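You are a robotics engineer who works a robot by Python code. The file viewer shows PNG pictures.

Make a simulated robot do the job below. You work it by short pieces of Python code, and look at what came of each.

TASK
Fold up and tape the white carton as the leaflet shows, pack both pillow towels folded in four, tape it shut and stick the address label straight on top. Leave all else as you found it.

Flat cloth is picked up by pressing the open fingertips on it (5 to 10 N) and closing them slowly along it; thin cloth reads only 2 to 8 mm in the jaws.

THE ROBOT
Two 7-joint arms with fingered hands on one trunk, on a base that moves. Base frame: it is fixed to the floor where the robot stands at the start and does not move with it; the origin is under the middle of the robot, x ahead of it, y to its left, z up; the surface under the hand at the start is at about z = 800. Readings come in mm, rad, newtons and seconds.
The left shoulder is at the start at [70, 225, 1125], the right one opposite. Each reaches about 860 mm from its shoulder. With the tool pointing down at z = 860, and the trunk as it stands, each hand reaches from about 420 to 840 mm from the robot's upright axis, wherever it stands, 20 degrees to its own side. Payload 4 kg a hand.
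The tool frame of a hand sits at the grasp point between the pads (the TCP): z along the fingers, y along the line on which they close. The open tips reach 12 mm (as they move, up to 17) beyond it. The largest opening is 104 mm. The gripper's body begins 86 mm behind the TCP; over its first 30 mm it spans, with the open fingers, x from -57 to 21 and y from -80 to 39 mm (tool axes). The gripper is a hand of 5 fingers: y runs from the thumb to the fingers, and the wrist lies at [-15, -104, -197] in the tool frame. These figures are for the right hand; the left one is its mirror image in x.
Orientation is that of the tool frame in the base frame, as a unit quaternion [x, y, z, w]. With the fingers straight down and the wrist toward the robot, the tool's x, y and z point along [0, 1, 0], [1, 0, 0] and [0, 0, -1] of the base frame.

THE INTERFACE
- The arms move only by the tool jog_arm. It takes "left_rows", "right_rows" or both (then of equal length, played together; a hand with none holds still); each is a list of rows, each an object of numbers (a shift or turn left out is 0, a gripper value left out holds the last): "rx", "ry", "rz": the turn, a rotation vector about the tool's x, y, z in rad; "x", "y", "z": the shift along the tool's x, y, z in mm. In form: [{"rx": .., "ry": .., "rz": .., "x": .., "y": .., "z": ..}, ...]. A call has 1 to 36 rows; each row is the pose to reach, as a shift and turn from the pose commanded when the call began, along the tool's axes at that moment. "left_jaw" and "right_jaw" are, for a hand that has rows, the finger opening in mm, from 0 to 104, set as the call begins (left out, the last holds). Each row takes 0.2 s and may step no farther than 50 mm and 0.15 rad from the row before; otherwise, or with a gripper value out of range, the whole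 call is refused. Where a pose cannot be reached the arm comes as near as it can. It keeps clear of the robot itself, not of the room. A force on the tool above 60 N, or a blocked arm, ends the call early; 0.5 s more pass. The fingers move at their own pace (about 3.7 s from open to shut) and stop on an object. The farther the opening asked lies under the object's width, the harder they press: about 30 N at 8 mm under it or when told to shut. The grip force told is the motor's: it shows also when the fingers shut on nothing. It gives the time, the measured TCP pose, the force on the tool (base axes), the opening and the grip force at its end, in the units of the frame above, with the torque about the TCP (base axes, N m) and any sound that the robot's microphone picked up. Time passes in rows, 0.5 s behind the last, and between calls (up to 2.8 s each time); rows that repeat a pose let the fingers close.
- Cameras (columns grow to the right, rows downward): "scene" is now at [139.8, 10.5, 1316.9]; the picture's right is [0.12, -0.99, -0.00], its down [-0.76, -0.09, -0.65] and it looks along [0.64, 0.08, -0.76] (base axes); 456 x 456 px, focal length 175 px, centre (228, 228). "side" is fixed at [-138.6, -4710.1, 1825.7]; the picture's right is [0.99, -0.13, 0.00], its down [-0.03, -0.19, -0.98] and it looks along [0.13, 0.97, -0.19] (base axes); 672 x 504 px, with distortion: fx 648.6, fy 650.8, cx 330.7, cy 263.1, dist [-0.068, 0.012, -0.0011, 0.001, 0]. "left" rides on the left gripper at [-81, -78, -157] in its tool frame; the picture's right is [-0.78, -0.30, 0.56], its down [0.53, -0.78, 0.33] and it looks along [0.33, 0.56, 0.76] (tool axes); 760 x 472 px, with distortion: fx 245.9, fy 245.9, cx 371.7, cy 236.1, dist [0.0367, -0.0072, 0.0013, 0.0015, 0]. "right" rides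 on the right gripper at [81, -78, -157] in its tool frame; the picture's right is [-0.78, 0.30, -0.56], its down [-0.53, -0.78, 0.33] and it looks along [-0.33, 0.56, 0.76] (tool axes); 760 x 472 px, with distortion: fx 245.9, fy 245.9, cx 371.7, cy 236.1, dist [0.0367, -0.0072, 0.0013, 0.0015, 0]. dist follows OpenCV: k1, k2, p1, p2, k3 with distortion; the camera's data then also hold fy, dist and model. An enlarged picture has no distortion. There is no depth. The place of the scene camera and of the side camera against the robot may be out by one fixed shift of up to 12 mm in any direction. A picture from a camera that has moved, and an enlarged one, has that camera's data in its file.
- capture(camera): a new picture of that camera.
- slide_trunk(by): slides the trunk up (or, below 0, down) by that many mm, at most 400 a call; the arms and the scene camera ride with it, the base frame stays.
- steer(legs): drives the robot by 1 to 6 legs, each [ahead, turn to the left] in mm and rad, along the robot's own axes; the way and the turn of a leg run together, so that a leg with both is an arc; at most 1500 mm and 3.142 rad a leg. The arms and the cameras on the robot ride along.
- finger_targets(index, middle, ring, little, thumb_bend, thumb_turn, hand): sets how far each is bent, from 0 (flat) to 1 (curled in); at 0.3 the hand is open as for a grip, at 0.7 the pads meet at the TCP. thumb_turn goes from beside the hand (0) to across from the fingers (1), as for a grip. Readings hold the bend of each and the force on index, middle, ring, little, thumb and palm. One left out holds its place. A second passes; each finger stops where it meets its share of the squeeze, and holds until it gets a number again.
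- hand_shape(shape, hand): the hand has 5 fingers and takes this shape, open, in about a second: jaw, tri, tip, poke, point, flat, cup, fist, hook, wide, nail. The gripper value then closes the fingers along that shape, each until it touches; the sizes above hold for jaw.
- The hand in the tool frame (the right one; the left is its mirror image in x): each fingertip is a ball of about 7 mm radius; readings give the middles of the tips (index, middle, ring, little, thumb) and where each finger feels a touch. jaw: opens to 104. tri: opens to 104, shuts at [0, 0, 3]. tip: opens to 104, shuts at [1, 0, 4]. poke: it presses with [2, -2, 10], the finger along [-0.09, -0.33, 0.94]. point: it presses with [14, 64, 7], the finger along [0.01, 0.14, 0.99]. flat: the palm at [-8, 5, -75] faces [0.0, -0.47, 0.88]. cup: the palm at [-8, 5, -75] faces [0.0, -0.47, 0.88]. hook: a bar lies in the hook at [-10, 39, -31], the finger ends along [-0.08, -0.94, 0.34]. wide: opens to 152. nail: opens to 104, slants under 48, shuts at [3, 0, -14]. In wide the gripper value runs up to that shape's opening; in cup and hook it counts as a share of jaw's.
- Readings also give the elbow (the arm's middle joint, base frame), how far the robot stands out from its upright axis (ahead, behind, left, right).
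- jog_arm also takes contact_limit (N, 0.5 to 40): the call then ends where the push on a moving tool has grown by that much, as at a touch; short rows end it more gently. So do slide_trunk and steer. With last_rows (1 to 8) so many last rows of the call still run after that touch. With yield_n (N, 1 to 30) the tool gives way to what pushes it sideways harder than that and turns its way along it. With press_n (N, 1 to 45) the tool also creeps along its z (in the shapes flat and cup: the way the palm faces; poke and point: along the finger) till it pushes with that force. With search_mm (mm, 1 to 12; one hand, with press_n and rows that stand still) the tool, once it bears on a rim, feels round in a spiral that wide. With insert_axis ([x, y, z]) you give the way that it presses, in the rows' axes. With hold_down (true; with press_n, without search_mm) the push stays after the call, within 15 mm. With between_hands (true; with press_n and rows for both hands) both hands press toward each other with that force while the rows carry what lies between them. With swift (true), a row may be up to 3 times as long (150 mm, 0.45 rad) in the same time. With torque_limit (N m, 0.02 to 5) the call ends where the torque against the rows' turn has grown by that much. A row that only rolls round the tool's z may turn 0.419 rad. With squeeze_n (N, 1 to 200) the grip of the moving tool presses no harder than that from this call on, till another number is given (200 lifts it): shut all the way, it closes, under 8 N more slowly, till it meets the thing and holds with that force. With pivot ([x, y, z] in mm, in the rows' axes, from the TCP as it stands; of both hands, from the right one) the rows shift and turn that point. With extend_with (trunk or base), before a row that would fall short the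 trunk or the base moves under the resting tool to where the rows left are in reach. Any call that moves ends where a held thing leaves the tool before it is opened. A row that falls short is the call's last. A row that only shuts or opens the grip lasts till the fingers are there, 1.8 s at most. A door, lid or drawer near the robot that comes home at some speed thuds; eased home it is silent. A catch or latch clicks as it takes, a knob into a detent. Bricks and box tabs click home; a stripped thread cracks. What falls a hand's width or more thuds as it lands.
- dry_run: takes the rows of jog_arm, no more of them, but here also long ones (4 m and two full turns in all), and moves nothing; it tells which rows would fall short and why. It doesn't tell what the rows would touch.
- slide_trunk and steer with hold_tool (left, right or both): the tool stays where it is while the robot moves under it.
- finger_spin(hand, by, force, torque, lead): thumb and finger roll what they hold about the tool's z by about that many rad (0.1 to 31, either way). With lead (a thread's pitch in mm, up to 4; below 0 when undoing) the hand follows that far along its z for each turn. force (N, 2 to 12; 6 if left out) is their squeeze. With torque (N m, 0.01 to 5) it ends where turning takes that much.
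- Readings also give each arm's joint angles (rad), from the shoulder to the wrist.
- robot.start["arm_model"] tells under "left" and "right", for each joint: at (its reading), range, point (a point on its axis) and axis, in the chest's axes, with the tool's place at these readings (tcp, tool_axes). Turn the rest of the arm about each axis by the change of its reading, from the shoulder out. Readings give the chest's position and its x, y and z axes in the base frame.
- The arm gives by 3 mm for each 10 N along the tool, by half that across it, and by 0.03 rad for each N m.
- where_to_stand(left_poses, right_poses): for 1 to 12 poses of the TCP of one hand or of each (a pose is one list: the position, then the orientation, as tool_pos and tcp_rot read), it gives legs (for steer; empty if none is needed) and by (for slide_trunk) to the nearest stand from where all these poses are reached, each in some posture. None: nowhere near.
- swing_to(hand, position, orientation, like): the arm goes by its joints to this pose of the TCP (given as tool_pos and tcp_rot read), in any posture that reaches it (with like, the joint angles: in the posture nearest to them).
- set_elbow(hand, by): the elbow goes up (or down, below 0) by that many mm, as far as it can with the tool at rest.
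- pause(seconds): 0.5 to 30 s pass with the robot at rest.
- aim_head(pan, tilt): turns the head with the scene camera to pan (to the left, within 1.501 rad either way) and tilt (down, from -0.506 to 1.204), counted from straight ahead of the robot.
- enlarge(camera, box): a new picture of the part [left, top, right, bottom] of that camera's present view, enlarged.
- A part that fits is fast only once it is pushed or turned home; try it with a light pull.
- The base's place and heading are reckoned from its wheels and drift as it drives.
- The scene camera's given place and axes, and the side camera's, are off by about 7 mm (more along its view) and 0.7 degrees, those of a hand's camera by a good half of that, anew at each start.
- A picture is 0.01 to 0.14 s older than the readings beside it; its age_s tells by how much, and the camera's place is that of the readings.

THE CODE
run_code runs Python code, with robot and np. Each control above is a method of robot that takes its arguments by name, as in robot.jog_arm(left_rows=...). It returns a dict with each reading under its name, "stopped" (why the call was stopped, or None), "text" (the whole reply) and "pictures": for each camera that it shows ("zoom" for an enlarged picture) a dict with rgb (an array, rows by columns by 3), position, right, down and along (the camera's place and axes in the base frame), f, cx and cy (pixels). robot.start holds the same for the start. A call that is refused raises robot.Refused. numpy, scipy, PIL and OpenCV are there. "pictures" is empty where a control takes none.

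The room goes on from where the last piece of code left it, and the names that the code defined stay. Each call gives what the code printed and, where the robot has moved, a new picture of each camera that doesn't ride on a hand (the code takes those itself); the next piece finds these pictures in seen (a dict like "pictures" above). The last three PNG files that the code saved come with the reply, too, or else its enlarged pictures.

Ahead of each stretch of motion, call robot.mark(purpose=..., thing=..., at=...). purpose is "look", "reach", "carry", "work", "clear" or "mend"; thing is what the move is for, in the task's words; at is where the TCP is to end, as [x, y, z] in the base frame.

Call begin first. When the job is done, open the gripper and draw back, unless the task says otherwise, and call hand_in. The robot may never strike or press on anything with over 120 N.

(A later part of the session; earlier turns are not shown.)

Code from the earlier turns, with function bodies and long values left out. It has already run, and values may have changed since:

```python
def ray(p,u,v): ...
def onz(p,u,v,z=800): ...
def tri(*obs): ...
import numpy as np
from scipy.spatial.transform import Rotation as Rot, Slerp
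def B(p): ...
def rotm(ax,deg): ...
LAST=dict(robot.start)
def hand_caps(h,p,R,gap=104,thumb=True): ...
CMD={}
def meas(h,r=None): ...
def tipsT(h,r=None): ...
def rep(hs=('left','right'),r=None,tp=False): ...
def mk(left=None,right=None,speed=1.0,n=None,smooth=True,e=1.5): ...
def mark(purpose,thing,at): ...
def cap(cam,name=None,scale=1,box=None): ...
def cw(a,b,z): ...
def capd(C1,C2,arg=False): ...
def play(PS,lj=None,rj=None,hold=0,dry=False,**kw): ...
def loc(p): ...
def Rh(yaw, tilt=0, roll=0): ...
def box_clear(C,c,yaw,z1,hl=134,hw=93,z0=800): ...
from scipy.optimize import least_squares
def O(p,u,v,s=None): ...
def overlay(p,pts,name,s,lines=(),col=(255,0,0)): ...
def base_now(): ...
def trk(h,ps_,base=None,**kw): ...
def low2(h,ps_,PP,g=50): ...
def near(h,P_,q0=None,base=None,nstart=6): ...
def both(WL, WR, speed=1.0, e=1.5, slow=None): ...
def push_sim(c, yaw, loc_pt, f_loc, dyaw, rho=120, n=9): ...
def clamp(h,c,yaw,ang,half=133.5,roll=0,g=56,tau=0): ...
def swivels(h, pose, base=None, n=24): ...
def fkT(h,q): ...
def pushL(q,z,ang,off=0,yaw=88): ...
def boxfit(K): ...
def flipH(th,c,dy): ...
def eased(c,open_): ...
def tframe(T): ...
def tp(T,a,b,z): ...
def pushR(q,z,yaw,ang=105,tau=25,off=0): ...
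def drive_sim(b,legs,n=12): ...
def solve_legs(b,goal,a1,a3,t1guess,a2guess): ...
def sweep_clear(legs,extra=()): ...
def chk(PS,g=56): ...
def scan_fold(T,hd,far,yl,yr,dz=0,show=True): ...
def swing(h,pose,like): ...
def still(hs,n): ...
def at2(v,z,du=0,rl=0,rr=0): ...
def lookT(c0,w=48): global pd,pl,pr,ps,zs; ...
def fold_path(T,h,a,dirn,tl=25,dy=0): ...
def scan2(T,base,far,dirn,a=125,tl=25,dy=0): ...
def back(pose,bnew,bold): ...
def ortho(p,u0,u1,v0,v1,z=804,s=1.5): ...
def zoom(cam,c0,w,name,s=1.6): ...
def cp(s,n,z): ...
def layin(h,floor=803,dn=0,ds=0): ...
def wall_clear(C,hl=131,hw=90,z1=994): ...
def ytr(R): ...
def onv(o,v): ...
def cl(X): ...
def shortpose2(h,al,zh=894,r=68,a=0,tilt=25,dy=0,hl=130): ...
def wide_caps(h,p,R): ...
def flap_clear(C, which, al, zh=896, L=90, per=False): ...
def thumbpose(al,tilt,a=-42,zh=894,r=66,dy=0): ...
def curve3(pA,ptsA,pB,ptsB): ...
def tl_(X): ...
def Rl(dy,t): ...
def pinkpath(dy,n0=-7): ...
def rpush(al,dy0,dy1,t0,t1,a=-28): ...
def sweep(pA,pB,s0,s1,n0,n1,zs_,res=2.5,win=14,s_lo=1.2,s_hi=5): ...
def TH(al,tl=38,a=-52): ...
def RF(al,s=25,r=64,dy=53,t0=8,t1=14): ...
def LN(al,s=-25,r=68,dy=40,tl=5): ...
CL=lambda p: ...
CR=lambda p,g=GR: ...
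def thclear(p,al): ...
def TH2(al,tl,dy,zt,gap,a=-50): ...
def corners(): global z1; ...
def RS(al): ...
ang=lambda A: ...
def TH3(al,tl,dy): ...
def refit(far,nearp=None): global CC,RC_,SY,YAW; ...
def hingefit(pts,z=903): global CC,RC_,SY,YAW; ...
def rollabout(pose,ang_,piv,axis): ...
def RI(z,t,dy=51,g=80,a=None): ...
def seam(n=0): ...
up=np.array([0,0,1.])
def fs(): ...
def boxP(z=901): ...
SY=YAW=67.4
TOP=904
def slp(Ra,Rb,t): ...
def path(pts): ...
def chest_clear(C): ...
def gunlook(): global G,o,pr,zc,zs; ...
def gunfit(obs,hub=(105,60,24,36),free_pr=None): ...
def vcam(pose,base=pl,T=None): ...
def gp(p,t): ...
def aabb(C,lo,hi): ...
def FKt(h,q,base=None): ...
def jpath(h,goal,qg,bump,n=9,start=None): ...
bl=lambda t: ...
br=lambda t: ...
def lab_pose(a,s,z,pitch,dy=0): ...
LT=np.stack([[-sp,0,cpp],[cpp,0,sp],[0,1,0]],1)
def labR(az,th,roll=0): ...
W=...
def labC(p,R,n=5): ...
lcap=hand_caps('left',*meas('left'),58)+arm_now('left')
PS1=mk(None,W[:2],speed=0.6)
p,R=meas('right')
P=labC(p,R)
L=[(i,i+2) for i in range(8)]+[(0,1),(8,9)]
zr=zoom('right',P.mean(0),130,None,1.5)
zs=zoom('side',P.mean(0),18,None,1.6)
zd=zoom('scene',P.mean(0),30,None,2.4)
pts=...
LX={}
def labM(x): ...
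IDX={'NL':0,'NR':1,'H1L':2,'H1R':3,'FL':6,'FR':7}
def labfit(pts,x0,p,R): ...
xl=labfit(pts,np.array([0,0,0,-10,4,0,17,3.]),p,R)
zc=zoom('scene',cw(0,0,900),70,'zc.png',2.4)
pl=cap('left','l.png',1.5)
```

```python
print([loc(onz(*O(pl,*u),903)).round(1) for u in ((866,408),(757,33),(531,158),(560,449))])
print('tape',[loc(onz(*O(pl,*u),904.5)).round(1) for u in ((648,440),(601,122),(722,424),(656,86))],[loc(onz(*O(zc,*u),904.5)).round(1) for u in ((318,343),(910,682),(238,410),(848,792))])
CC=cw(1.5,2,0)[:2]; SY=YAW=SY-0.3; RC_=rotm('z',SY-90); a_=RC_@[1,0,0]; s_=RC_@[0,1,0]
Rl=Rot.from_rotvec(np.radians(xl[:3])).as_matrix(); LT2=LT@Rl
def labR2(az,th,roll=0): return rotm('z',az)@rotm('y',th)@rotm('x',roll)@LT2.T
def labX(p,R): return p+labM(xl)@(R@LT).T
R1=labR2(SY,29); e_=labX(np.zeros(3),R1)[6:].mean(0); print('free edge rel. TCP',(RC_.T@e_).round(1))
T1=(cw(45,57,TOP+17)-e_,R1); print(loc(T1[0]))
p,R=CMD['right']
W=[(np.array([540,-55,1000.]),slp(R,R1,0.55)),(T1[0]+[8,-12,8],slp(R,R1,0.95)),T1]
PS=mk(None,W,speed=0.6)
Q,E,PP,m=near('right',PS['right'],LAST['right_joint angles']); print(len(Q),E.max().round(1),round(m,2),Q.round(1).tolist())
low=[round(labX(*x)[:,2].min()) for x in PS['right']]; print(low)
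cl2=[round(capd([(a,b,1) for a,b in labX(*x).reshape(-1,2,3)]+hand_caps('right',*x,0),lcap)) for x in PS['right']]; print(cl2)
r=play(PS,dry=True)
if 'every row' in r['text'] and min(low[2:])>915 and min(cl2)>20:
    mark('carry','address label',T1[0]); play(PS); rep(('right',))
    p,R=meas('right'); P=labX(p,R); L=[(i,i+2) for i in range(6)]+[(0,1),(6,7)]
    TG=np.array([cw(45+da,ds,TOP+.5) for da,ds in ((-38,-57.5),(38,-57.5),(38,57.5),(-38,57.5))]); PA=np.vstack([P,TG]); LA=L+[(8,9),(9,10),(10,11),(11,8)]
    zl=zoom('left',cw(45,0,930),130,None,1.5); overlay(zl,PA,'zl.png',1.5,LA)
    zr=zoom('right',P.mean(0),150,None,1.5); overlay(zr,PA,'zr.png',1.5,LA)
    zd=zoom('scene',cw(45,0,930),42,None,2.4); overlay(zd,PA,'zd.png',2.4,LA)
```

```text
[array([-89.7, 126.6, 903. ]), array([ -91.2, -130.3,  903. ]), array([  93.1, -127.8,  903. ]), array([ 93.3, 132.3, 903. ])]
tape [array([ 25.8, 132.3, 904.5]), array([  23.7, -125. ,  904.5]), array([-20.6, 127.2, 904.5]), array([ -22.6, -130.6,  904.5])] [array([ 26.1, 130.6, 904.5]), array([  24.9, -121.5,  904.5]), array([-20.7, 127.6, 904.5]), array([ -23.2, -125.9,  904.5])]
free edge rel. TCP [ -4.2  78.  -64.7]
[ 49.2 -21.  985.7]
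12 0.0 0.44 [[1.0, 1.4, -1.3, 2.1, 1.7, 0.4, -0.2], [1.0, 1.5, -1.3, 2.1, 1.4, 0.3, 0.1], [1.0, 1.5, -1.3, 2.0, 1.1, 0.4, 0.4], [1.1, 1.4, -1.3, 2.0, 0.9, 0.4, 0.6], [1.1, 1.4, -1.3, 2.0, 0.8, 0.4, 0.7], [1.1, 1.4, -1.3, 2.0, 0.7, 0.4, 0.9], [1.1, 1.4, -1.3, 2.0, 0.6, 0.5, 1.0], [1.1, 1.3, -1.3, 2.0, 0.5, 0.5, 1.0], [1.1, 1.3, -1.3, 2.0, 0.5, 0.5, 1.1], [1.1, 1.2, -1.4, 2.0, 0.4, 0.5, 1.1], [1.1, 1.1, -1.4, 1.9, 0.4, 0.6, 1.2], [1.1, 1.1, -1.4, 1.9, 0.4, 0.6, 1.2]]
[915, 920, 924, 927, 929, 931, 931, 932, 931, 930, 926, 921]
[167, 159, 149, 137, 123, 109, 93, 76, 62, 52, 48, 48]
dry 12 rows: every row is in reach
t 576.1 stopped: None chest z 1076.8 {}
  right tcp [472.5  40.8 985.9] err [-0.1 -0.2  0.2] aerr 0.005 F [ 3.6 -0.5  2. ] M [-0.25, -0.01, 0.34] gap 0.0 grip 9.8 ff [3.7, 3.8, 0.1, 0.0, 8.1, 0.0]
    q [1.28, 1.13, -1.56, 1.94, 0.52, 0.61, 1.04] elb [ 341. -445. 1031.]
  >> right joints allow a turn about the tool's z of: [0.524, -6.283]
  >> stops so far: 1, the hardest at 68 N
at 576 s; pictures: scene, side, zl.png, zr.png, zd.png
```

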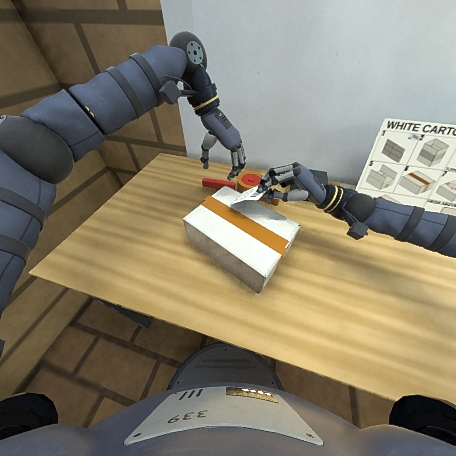

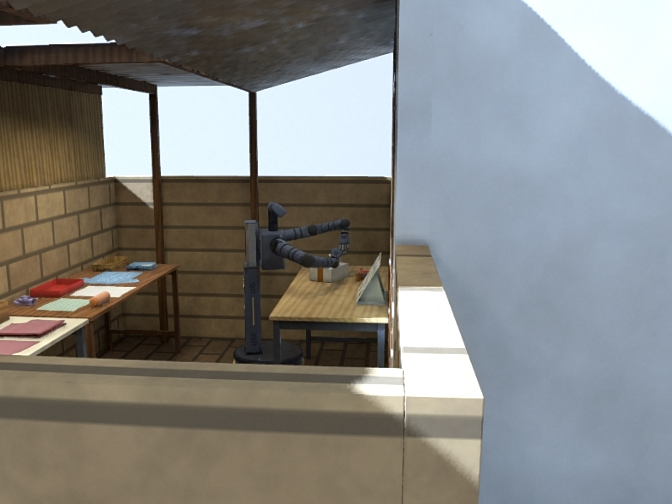

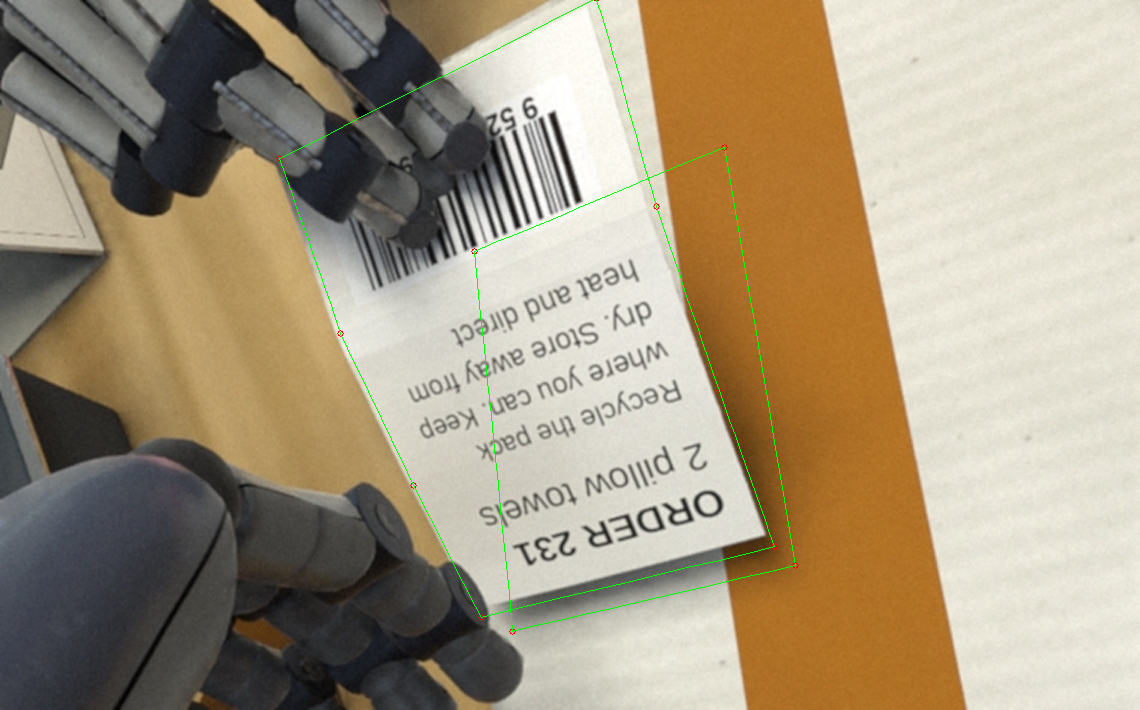

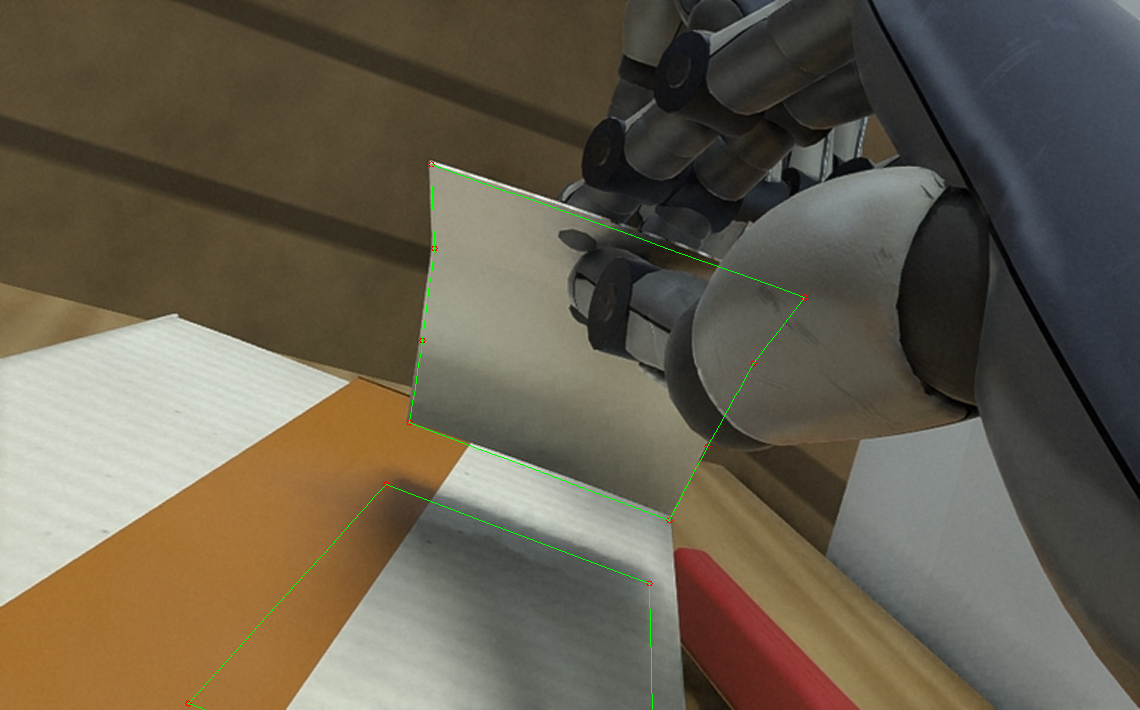

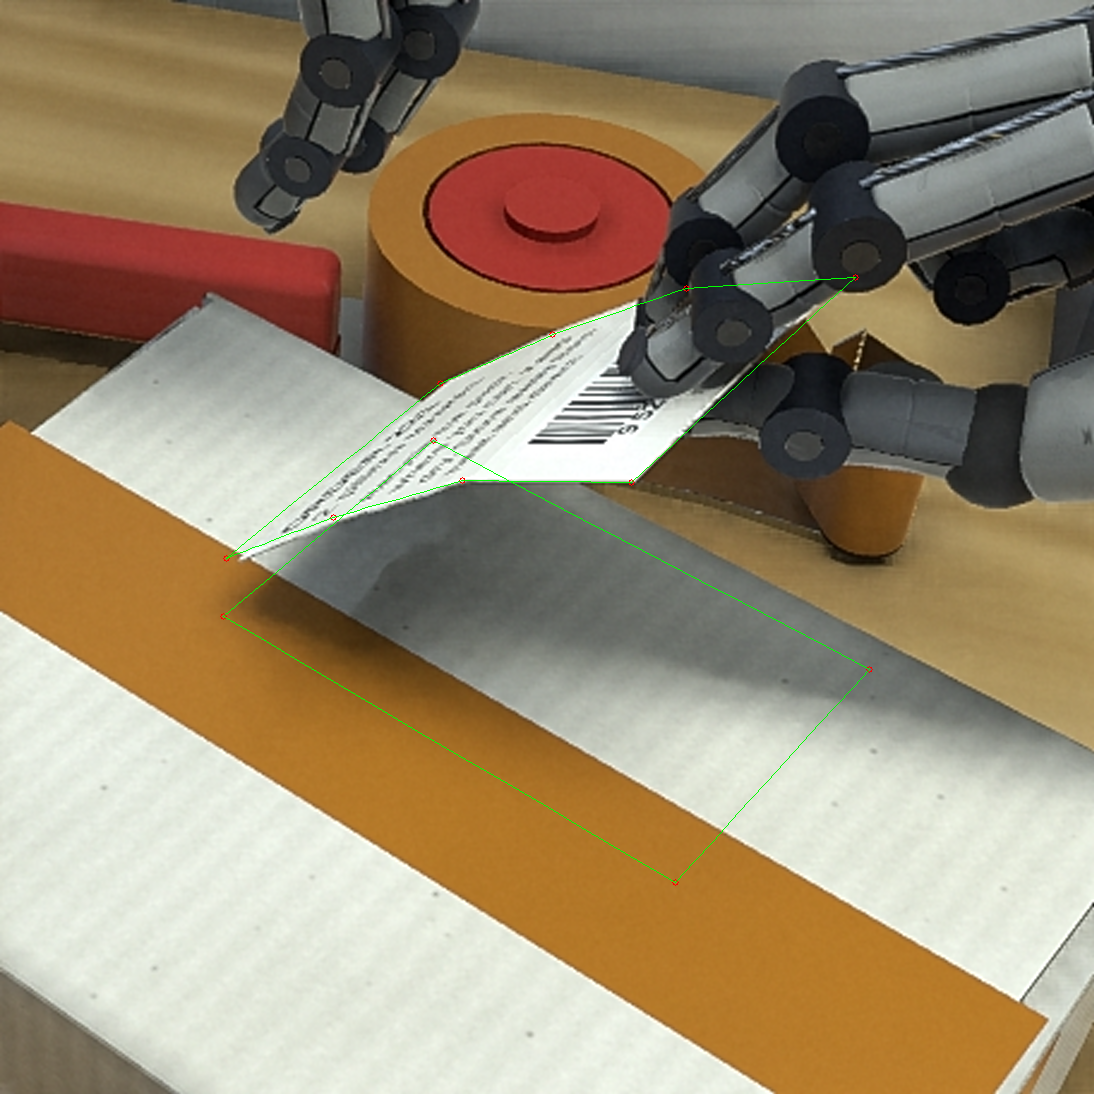

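```python
TLm=np.array(LAST['left_fingertips']); print(TLm.tolist())
RL2=Rh(SY-163,-10,-3)
def lp(a,s,z,R=None):
    R=RL2 if R is None else R
    W_=TLm[:3]@R.T; c=W_.mean(0); c[2]=W_[:,2].min(); return cw(a,s,TOP+7+z)-c,R
x=lp(45,40,0); print([loc(x[0]+x[1]@t).round(1).tolist() for t in TLm])
x=lp(45,40,0,Rh(SY-163,-10,3)); print([loc(x[0]+x[1]@t).round(1).tolist() for t in TLm])
p,R=CMD['right']
WR=[(p+s_*ds-up*dz,R) for ds,dz in ((2,9),(2,16),(-1,21),(-4.5,27),(-7.5,33),(-10,39),(-11.5,44),(-12,46))]
print('right clear',round(box_clear(hand_caps('right',*WR[-1],0),CC,SY,TOP,132,93)),loc(WR[-1][0]))
print('hands',round(capd(hand_caps('right',*WR[-1],0),hand_caps('left',*lp(45,40,0),58))),round(capd(hand_caps('right',*WR[-1],0),hand_caps('left',*lp(45,45,30),58))))
Q,E,PP,m=near('left',[lp(45,s,0) for s in (40,0,-45)],LAST['left_joint angles']); print(Q.round(2).tolist(),E,m)
```

```text
[[-6.3, 36.4, 2.9], [10.6, 36.3, 3.7], [27.6, 36.6, -0.2], [42.6, 38.7, -11.8], [0.1, -36.6, 3.1]]
[[28.8, 35.1, 912.6], [44.8, 40.4, 911.0], [61.4, 44.6, 913.9], [77.5, 45.4, 924.2], [13.8, 105.8, 924.8]]
[[28.8, 35.4, 911.0], [44.9, 40.4, 911.1], [61.3, 44.2, 915.8], [76.3, 44.4, 927.6], [13.9, 106.0, 923.8]]
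right clear 10 [ 49.2 -33.  939.7]
hands 26 40
[[1.57, 0.3, -1.39, 1.31, 1.93, -1.5, -0.91], [1.57, 0.26, -1.39, 1.37, 1.91, -1.46, -0.81], [1.57, 0.2, -1.4, 1.43, 1.89, -1.42, -0.7]] [0. 0. 0.] 0.5097955284163078
at 576 s; pictures: none, as the robot has not moved
```

```python
Pl=mk([lp(46,62,48),lp(45,46,26)],n=len(WR))['left']
mark('carry','address label',WR[-1][0])
play({'left':Pl,'right':WR}); rep()
def lablook():
    global zl,zr,zd
    L_=[(0,1),(1,2),(2,3),(3,0)]
    zl=zoom('left',cw(45,5,910),150,None,1.5); overlay(zl,TG,'zl.png',1.5,L_)
    zr=zoom('right',cw(45,5,915),150,None,1.5); overlay(zr,TG,'zr.png',1.5,L_)
    zd=zoom('scene',cw(45,0,920),42,None,2.4); overlay(zd,TG,'zd.png',2.4,L_)
lablook()
```

```text
t 578.8 stopped: None chest z 1076.5 {}
  left tcp [489.1 139.8 948.3] err [ 1.1 -0.9  0.8] aerr 0.004 F [ 0.1 -0.5 -1.3] M [0.03, 0.06, 0.11] gap 57.1 grip 0.1 ff [0.0, 0.0, 0.0, 0.0, 0.1, 0.0]
    q [1.63, 0.29, -1.39, 1.26, 1.98, -1.53, -0.92] elb [ 276.  386. 1098.]
  right tcp [468.5  29.8 940.8] err [ 0.6 -0.3  1.1] aerr 0.005 F [ 3.5 -0.8  1.2] M [-0.06, 0.16, 0.2] gap 0.0 grip 9.5 ff [4.7, 4.1, 0.0, 0.1, 8.5, 0.1]
    q [1.17, 1.13, -1.57, 1.9, 0.51, 0.69, 0.95] elb [ 335. -446. 1015.]
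  >> left joints allow a turn about the tool's z of: [0.873, -3.665]
  >> right joints allow a turn about the tool's z of: [0.698, -6.283]
  >> stops so far: 1, the hardest at 68 N
at 579 s; pictures: scene, side, zl.png, zr.png, zd.png
```

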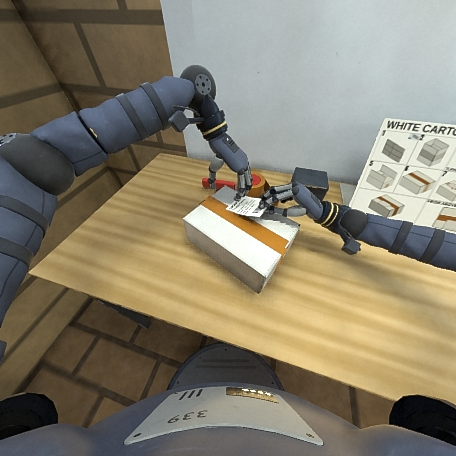

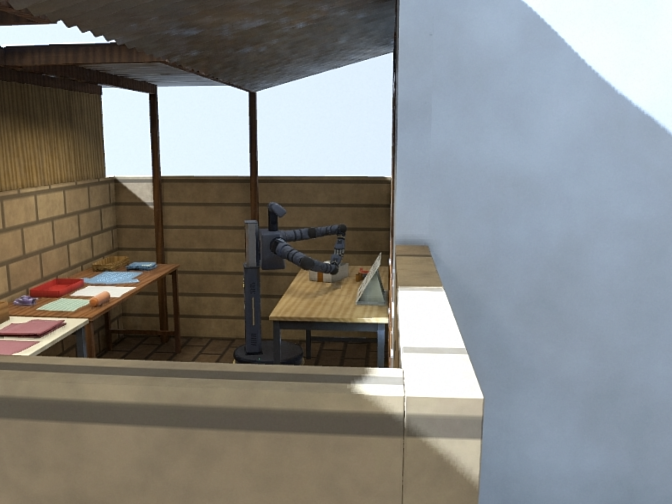

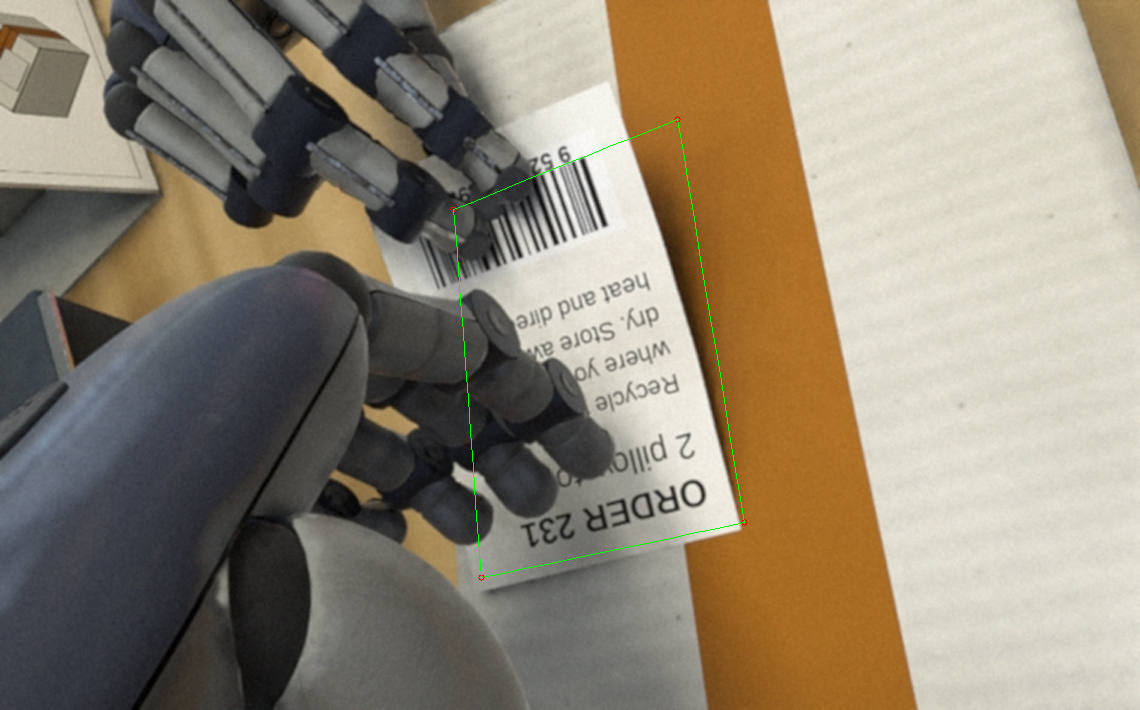

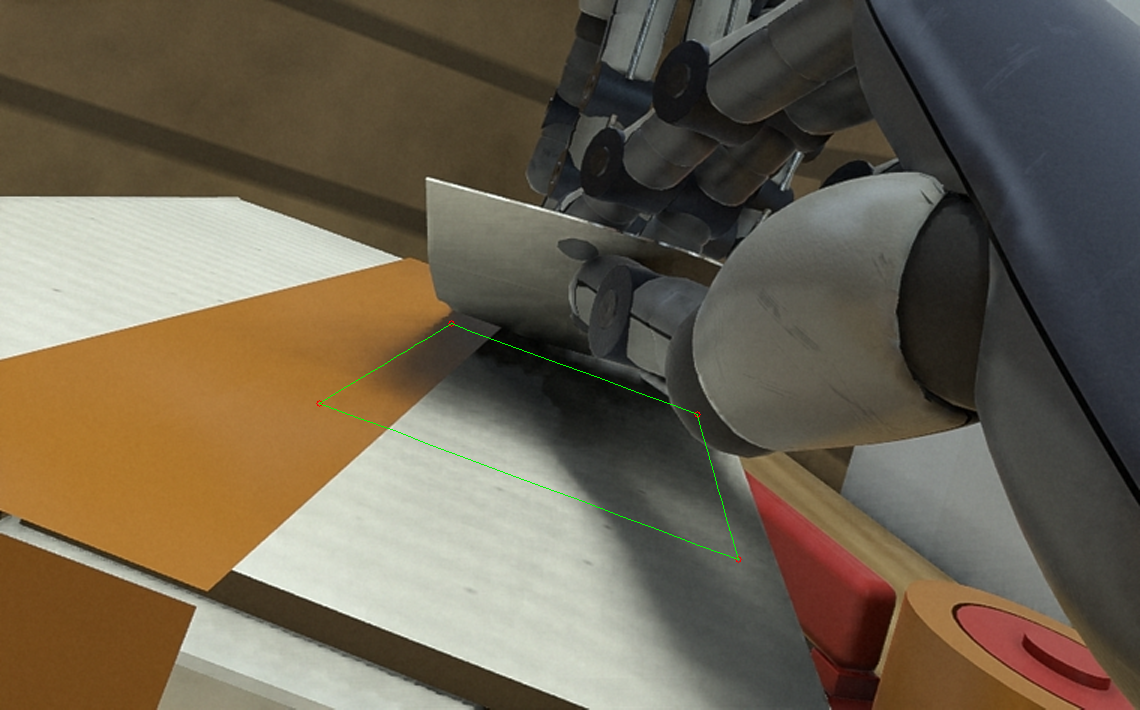

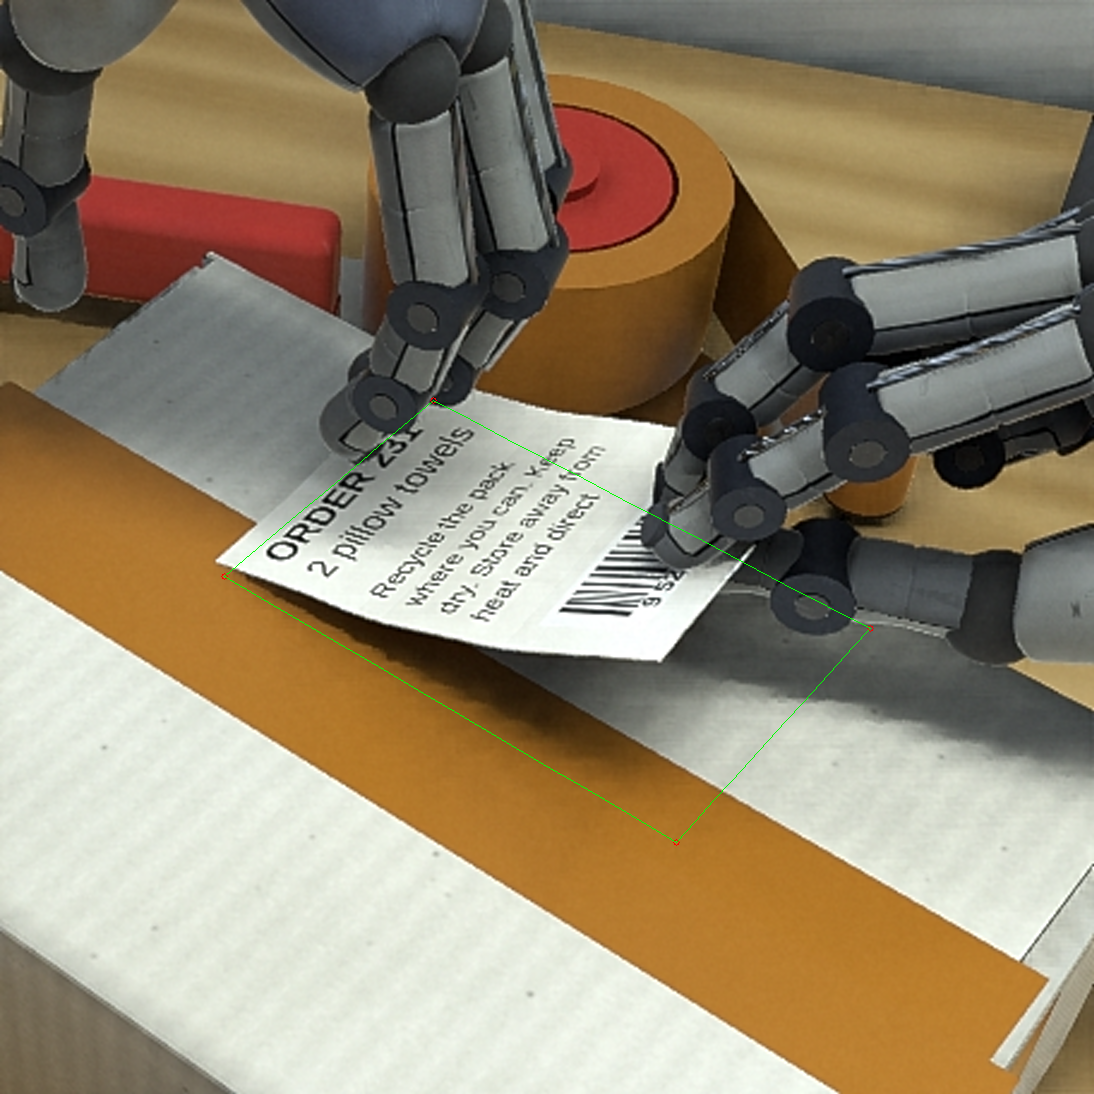

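```python
mark('work','address label',lp(45,46,0)[0])
play({'left':[lp(45,46,z) for z in (17,9,4,1,-1,-3,-4.5)]},contact_limit=9); rep()
print([loc(t).round(1).tolist() for t in tipsT('left')])
lablook()
```

```text
t 581.1 stopped: stopped in row 7 (left hand): the force on the tool changed by as much as was asked; the commanded pose now lies on the row's line, as far along as the tool got chest z 1076.5 {}
  left tcp [488.9 139.6 923.1] err [ 0.8 -1.1  0.9] aerr 0.009 F [-4.   1.4  3. ] M [-0.2, -0.42, 0.3] gap 57.0 grip 0.2 ff [0.1, 3.2, 0.0, 0.1, 0.1, 0.0]
    q [1.58, 0.3, -1.4, 1.29, 1.94, -1.49, -0.93] elb [ 274.  389. 1082.]
  right tcp [468.5  29.9 939.7] err [ 0.5 -0.2  0. ] aerr 0.005 F [ 4.4 -0.2  0.7] M [-0.11, 0.26, 0.23] gap 0.0 grip 10.0 ff [5.0, 3.4, 0.1, 0.0, 8.6, 0.1]
    q [1.17, 1.13, -1.57, 1.9, 0.51, 0.69, 0.95] elb [ 336. -446. 1014.]
  >> left joints allow a turn about the tool's z of: [1.047, -3.84]
  >> stops so far: 1, the hardest at 68 N
  >> stopped in row 7 (left hand): the force on the tool changed by as much as was asked; the commanded pose now lies on the row's line, as far along as the tool got
[[30.1, 40.3, 914.5], [46.1, 45.7, 912.9], [62.8, 50.0, 915.9], [78.7, 50.9, 926.3], [14.9, 111.0, 926.1]]
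at 581 s; pictures: scene, side, zl.png, zr.png, zd.png
```

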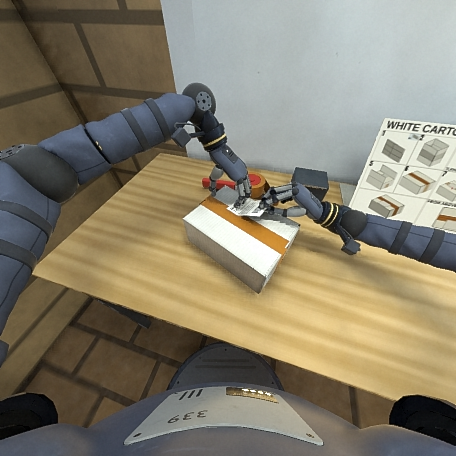

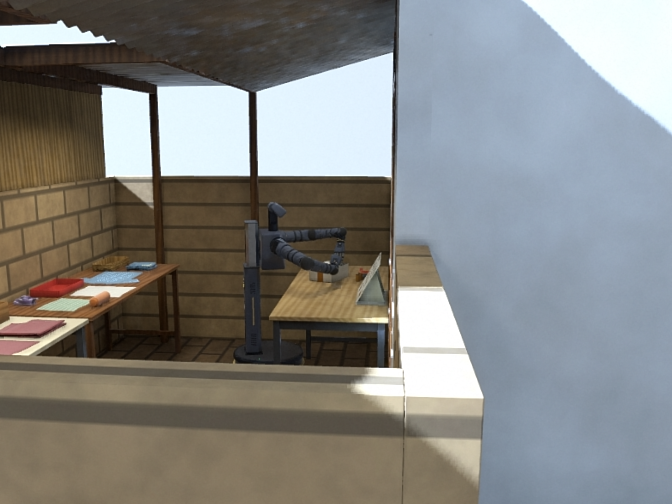

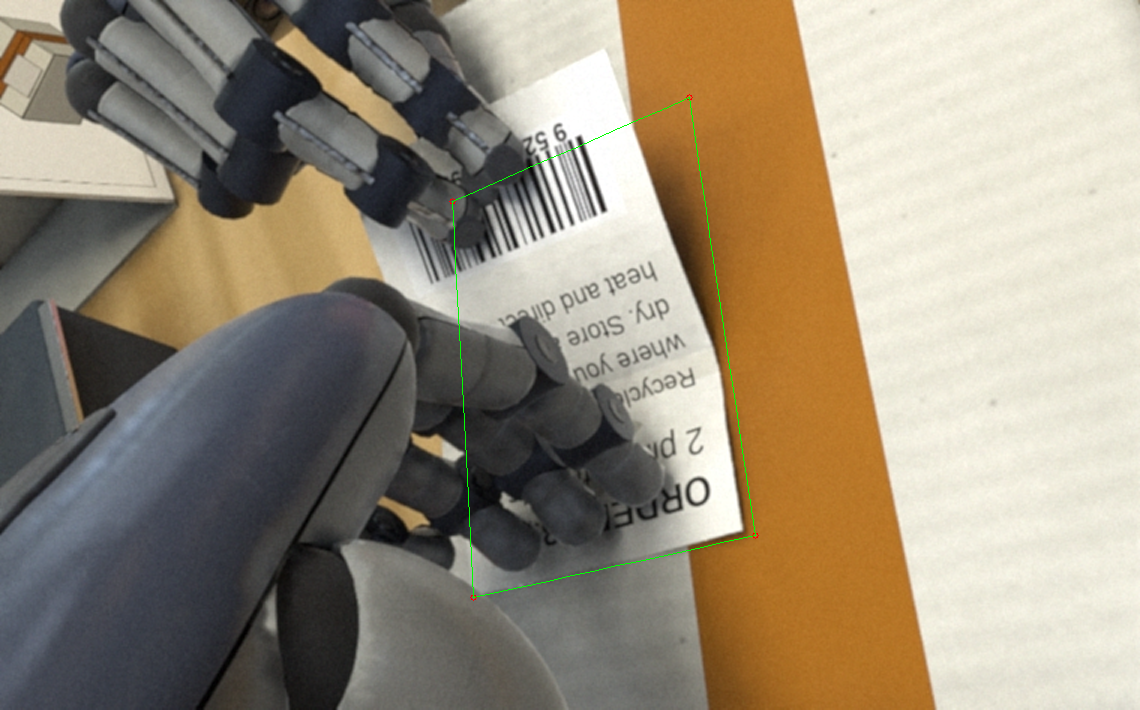

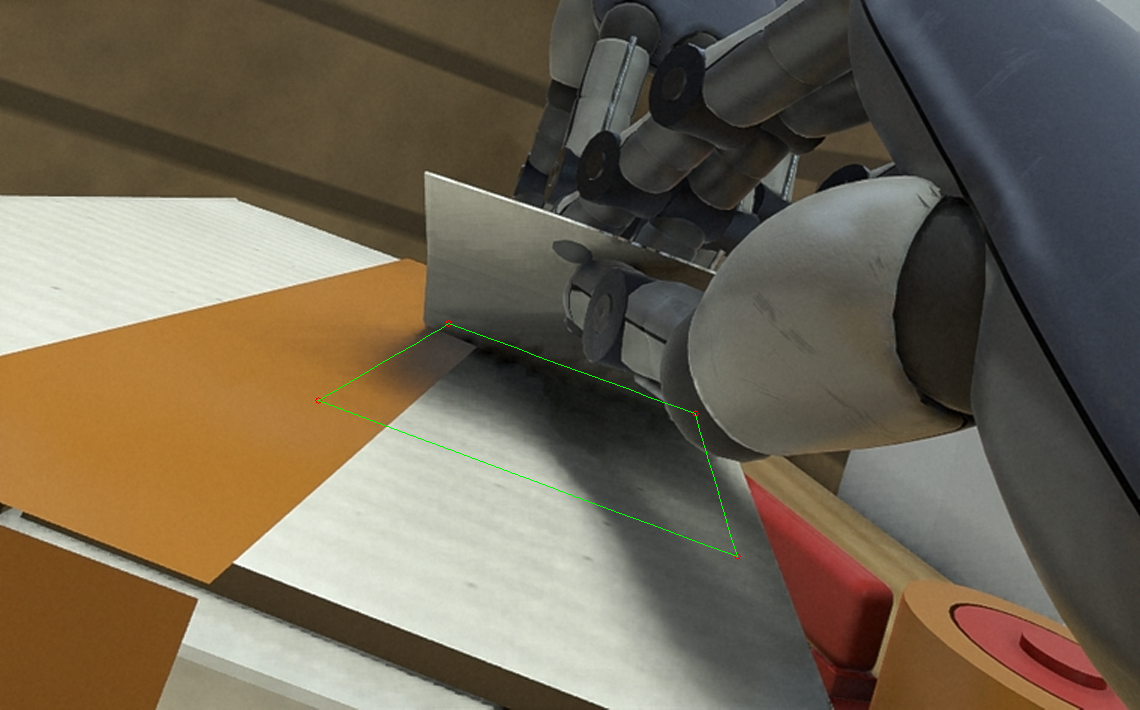

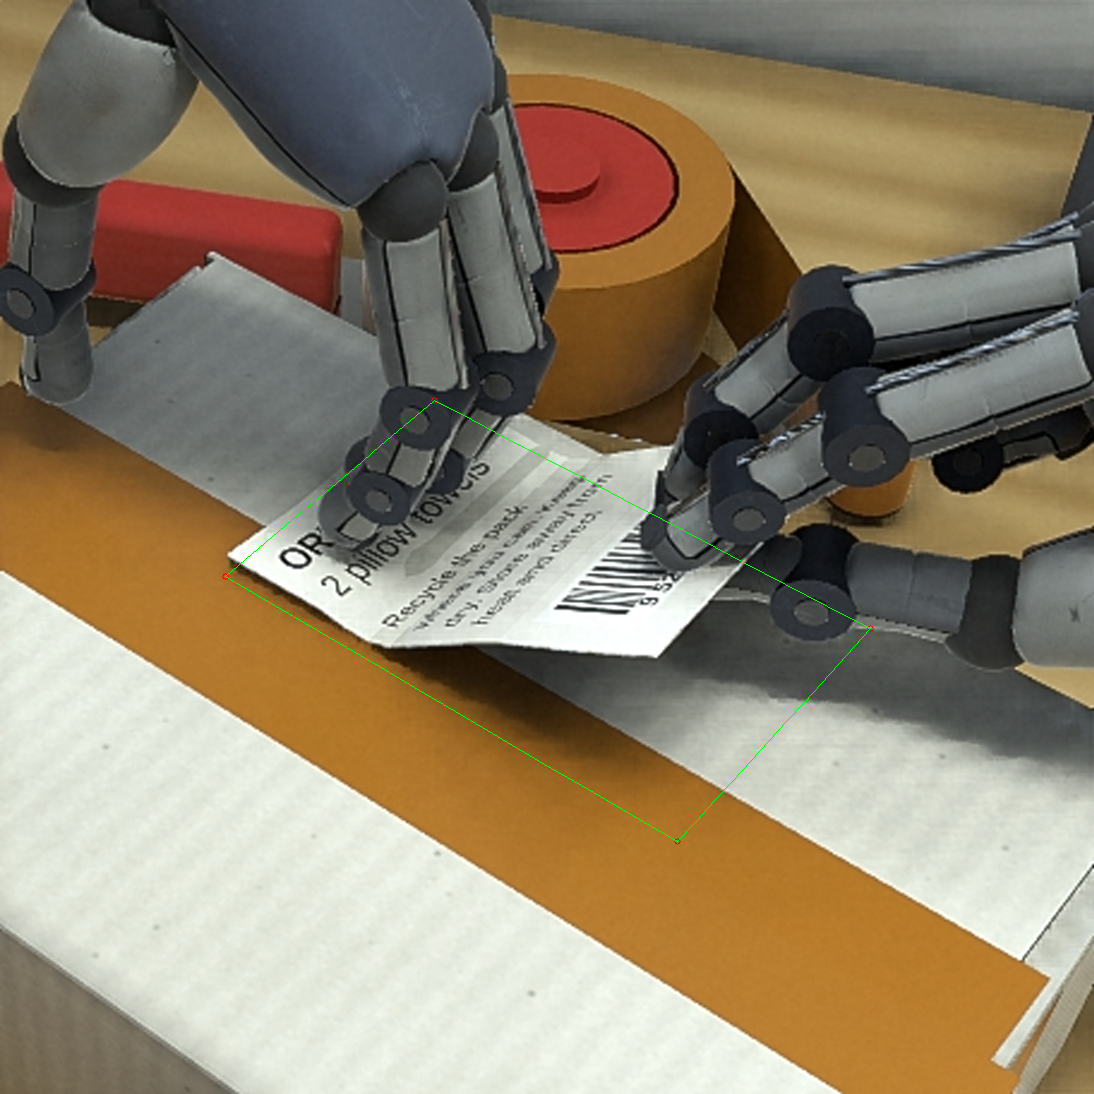

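```python
p,R=CMD['right']
Tt=np.array([[9,14,3.5],[-9,14,4],[0,-14.5,3]])
Wt=Tt@R.T; i=int((Wt@s_).argmax()); print((Wt@RC_).round(1).tolist())
stop=cw(45,-132-8.5,889)-Wt[i]; print(loc(stop))
WR=[(p-s_*3+up*1,R),(p-s_*22+up*4,R),(p-s_*70+up*6,R),(cw(49,-152,925),R),(stop-s_*6+up*10,R),(stop,R)]
Pr=[(p,R)]*2+mk(None,WR,speed=0.5)['right']
print(len(Pr),[round(box_clear(hand_caps('right',*x,16),CC,SY,TOP,132,93)) for x in Pr])
Q,E,PP,m=near('right',Pr,LAST['right_joint angles']); print(E.max(),m,low2('right',Pr,PP,16),Q[-1].round(2).tolist())
print('hands',round(capd(hand_caps('right',stop,R,16),hand_caps('left',*lp(45,-50,0),58))))
print(loc(CMD['left'][0]),loc(lp(45,46,0)[0]))
```

```text
[[-9.8, 5.2, 12.9], [5.9, 13.1, 9.2], [-1.1, -4.1, -14.2]]
[  39.1 -153.6  879.8]
12 [8, 8, 10, 12, 14, 14, 15, 13, 19, 4, 0, -4]
0.002879239296382111 0.5105145668417004 (15, 11, 24) [0.73, 1.39, -1.36, 1.94, 0.38, 0.96, 0.89]
hands 67
[ 24.6  76.8 922.2] [ 24.6  76.8 921.5]
at 581 s; pictures: none, as the robot has not moved
```

```python
R2=labR2(SY,39)
Wt=Tt@R2.T; i=int((Wt@s_).argmax()); stop=cw(45,-132-9,888)-Wt[i]
WR=[(p-s_*3+up*1,R),(p-s_*22+up*4,R),(p-s_*70+up*6,slp(R,R2,.4)),(cw(45,-158,925),slp(R,R2,.9)),(stop-s_*6+up*10,R2),(stop,R2)]
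Pr=[(p,R)]*2+mk(None,WR,speed=0.5)['right']
Q,E,PP,m=near('right',Pr,LAST['right_joint angles']); lo=low2('right',Pr,PP,16); print(E.max(),m,lo,Q[-1].round(2).tolist(),[round(box_clear(hand_caps('right',*x,16)[:12]+hand_caps('right',*x,16)[-3:],CC,SY,TOP,132,93)) for x in Pr])
Pl=[lp(45,46,-1.5),lp(45,46,-3)]+[lp(45,46,-3.5)]*(len(Pr)-2)
if lo[0]>30:
    mark('clear','address label',stop)
    play({'left':Pl,'right':Pr},rj=16); rep()
    print([loc(t).round(1).tolist() for t in tipsT('right')])
    lablook()
```

```text
0.0031695154704934805 0.4533419933124532 (50, 11, 24) [0.83, 1.45, -1.38, 2.01, 0.26, 0.8, 1.11] [8, 8, 10, 13, 15, 16, 17, 17, 25, 10, 5, 1]
t 584.0 stopped: None chest z 1076.8 {}
  left tcp [487.  138.1 921.7] err [-1.  -2.6  3.7] aerr 0.010 F [-1.2  0.9  7. ] M [-0.32, -0.25, 0.14] gap 55.0 grip 0.1 ff [0.1, 6.1, 0.1, 0.0, 0.1, 0.1]
    q [1.57, 0.3, -1.4, 1.3, 1.94, -1.49, -0.93] elb [ 274.  389. 1081.]
  right tcp [409.4 -83.5 892.6] err [-1.6 -4.5 11.4] aerr 0.043 F [  3.6 -11.2  26.2] M [0.34, -0.07, 0.45] gap 19.6 grip 0.0 ff [7.0, 17.6, 0.0, 0.0, 0.0, 0.0]
    q [1.1, 1.46, -1.67, 2.01, 0.33, 0.85, 1.04] elb [ 251. -508. 1050.]
  >> left joints allow a turn about the tool's z of: [1.047, -3.84]
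  >> right joints allow a turn about the tool's z of: [0.873, -5.061]
  >> stops so far: 1, the hardest at 68 N
[[27.3, -149.1, 909.2], [43.9, -138.6, 909.6], [88.2, -195.2, 908.4], [99.8, -196.2, 908.0], [38.8, -167.3, 877.8]]
at 584 s; pictures: scene, side, zl.png, zr.png, zd.png
```

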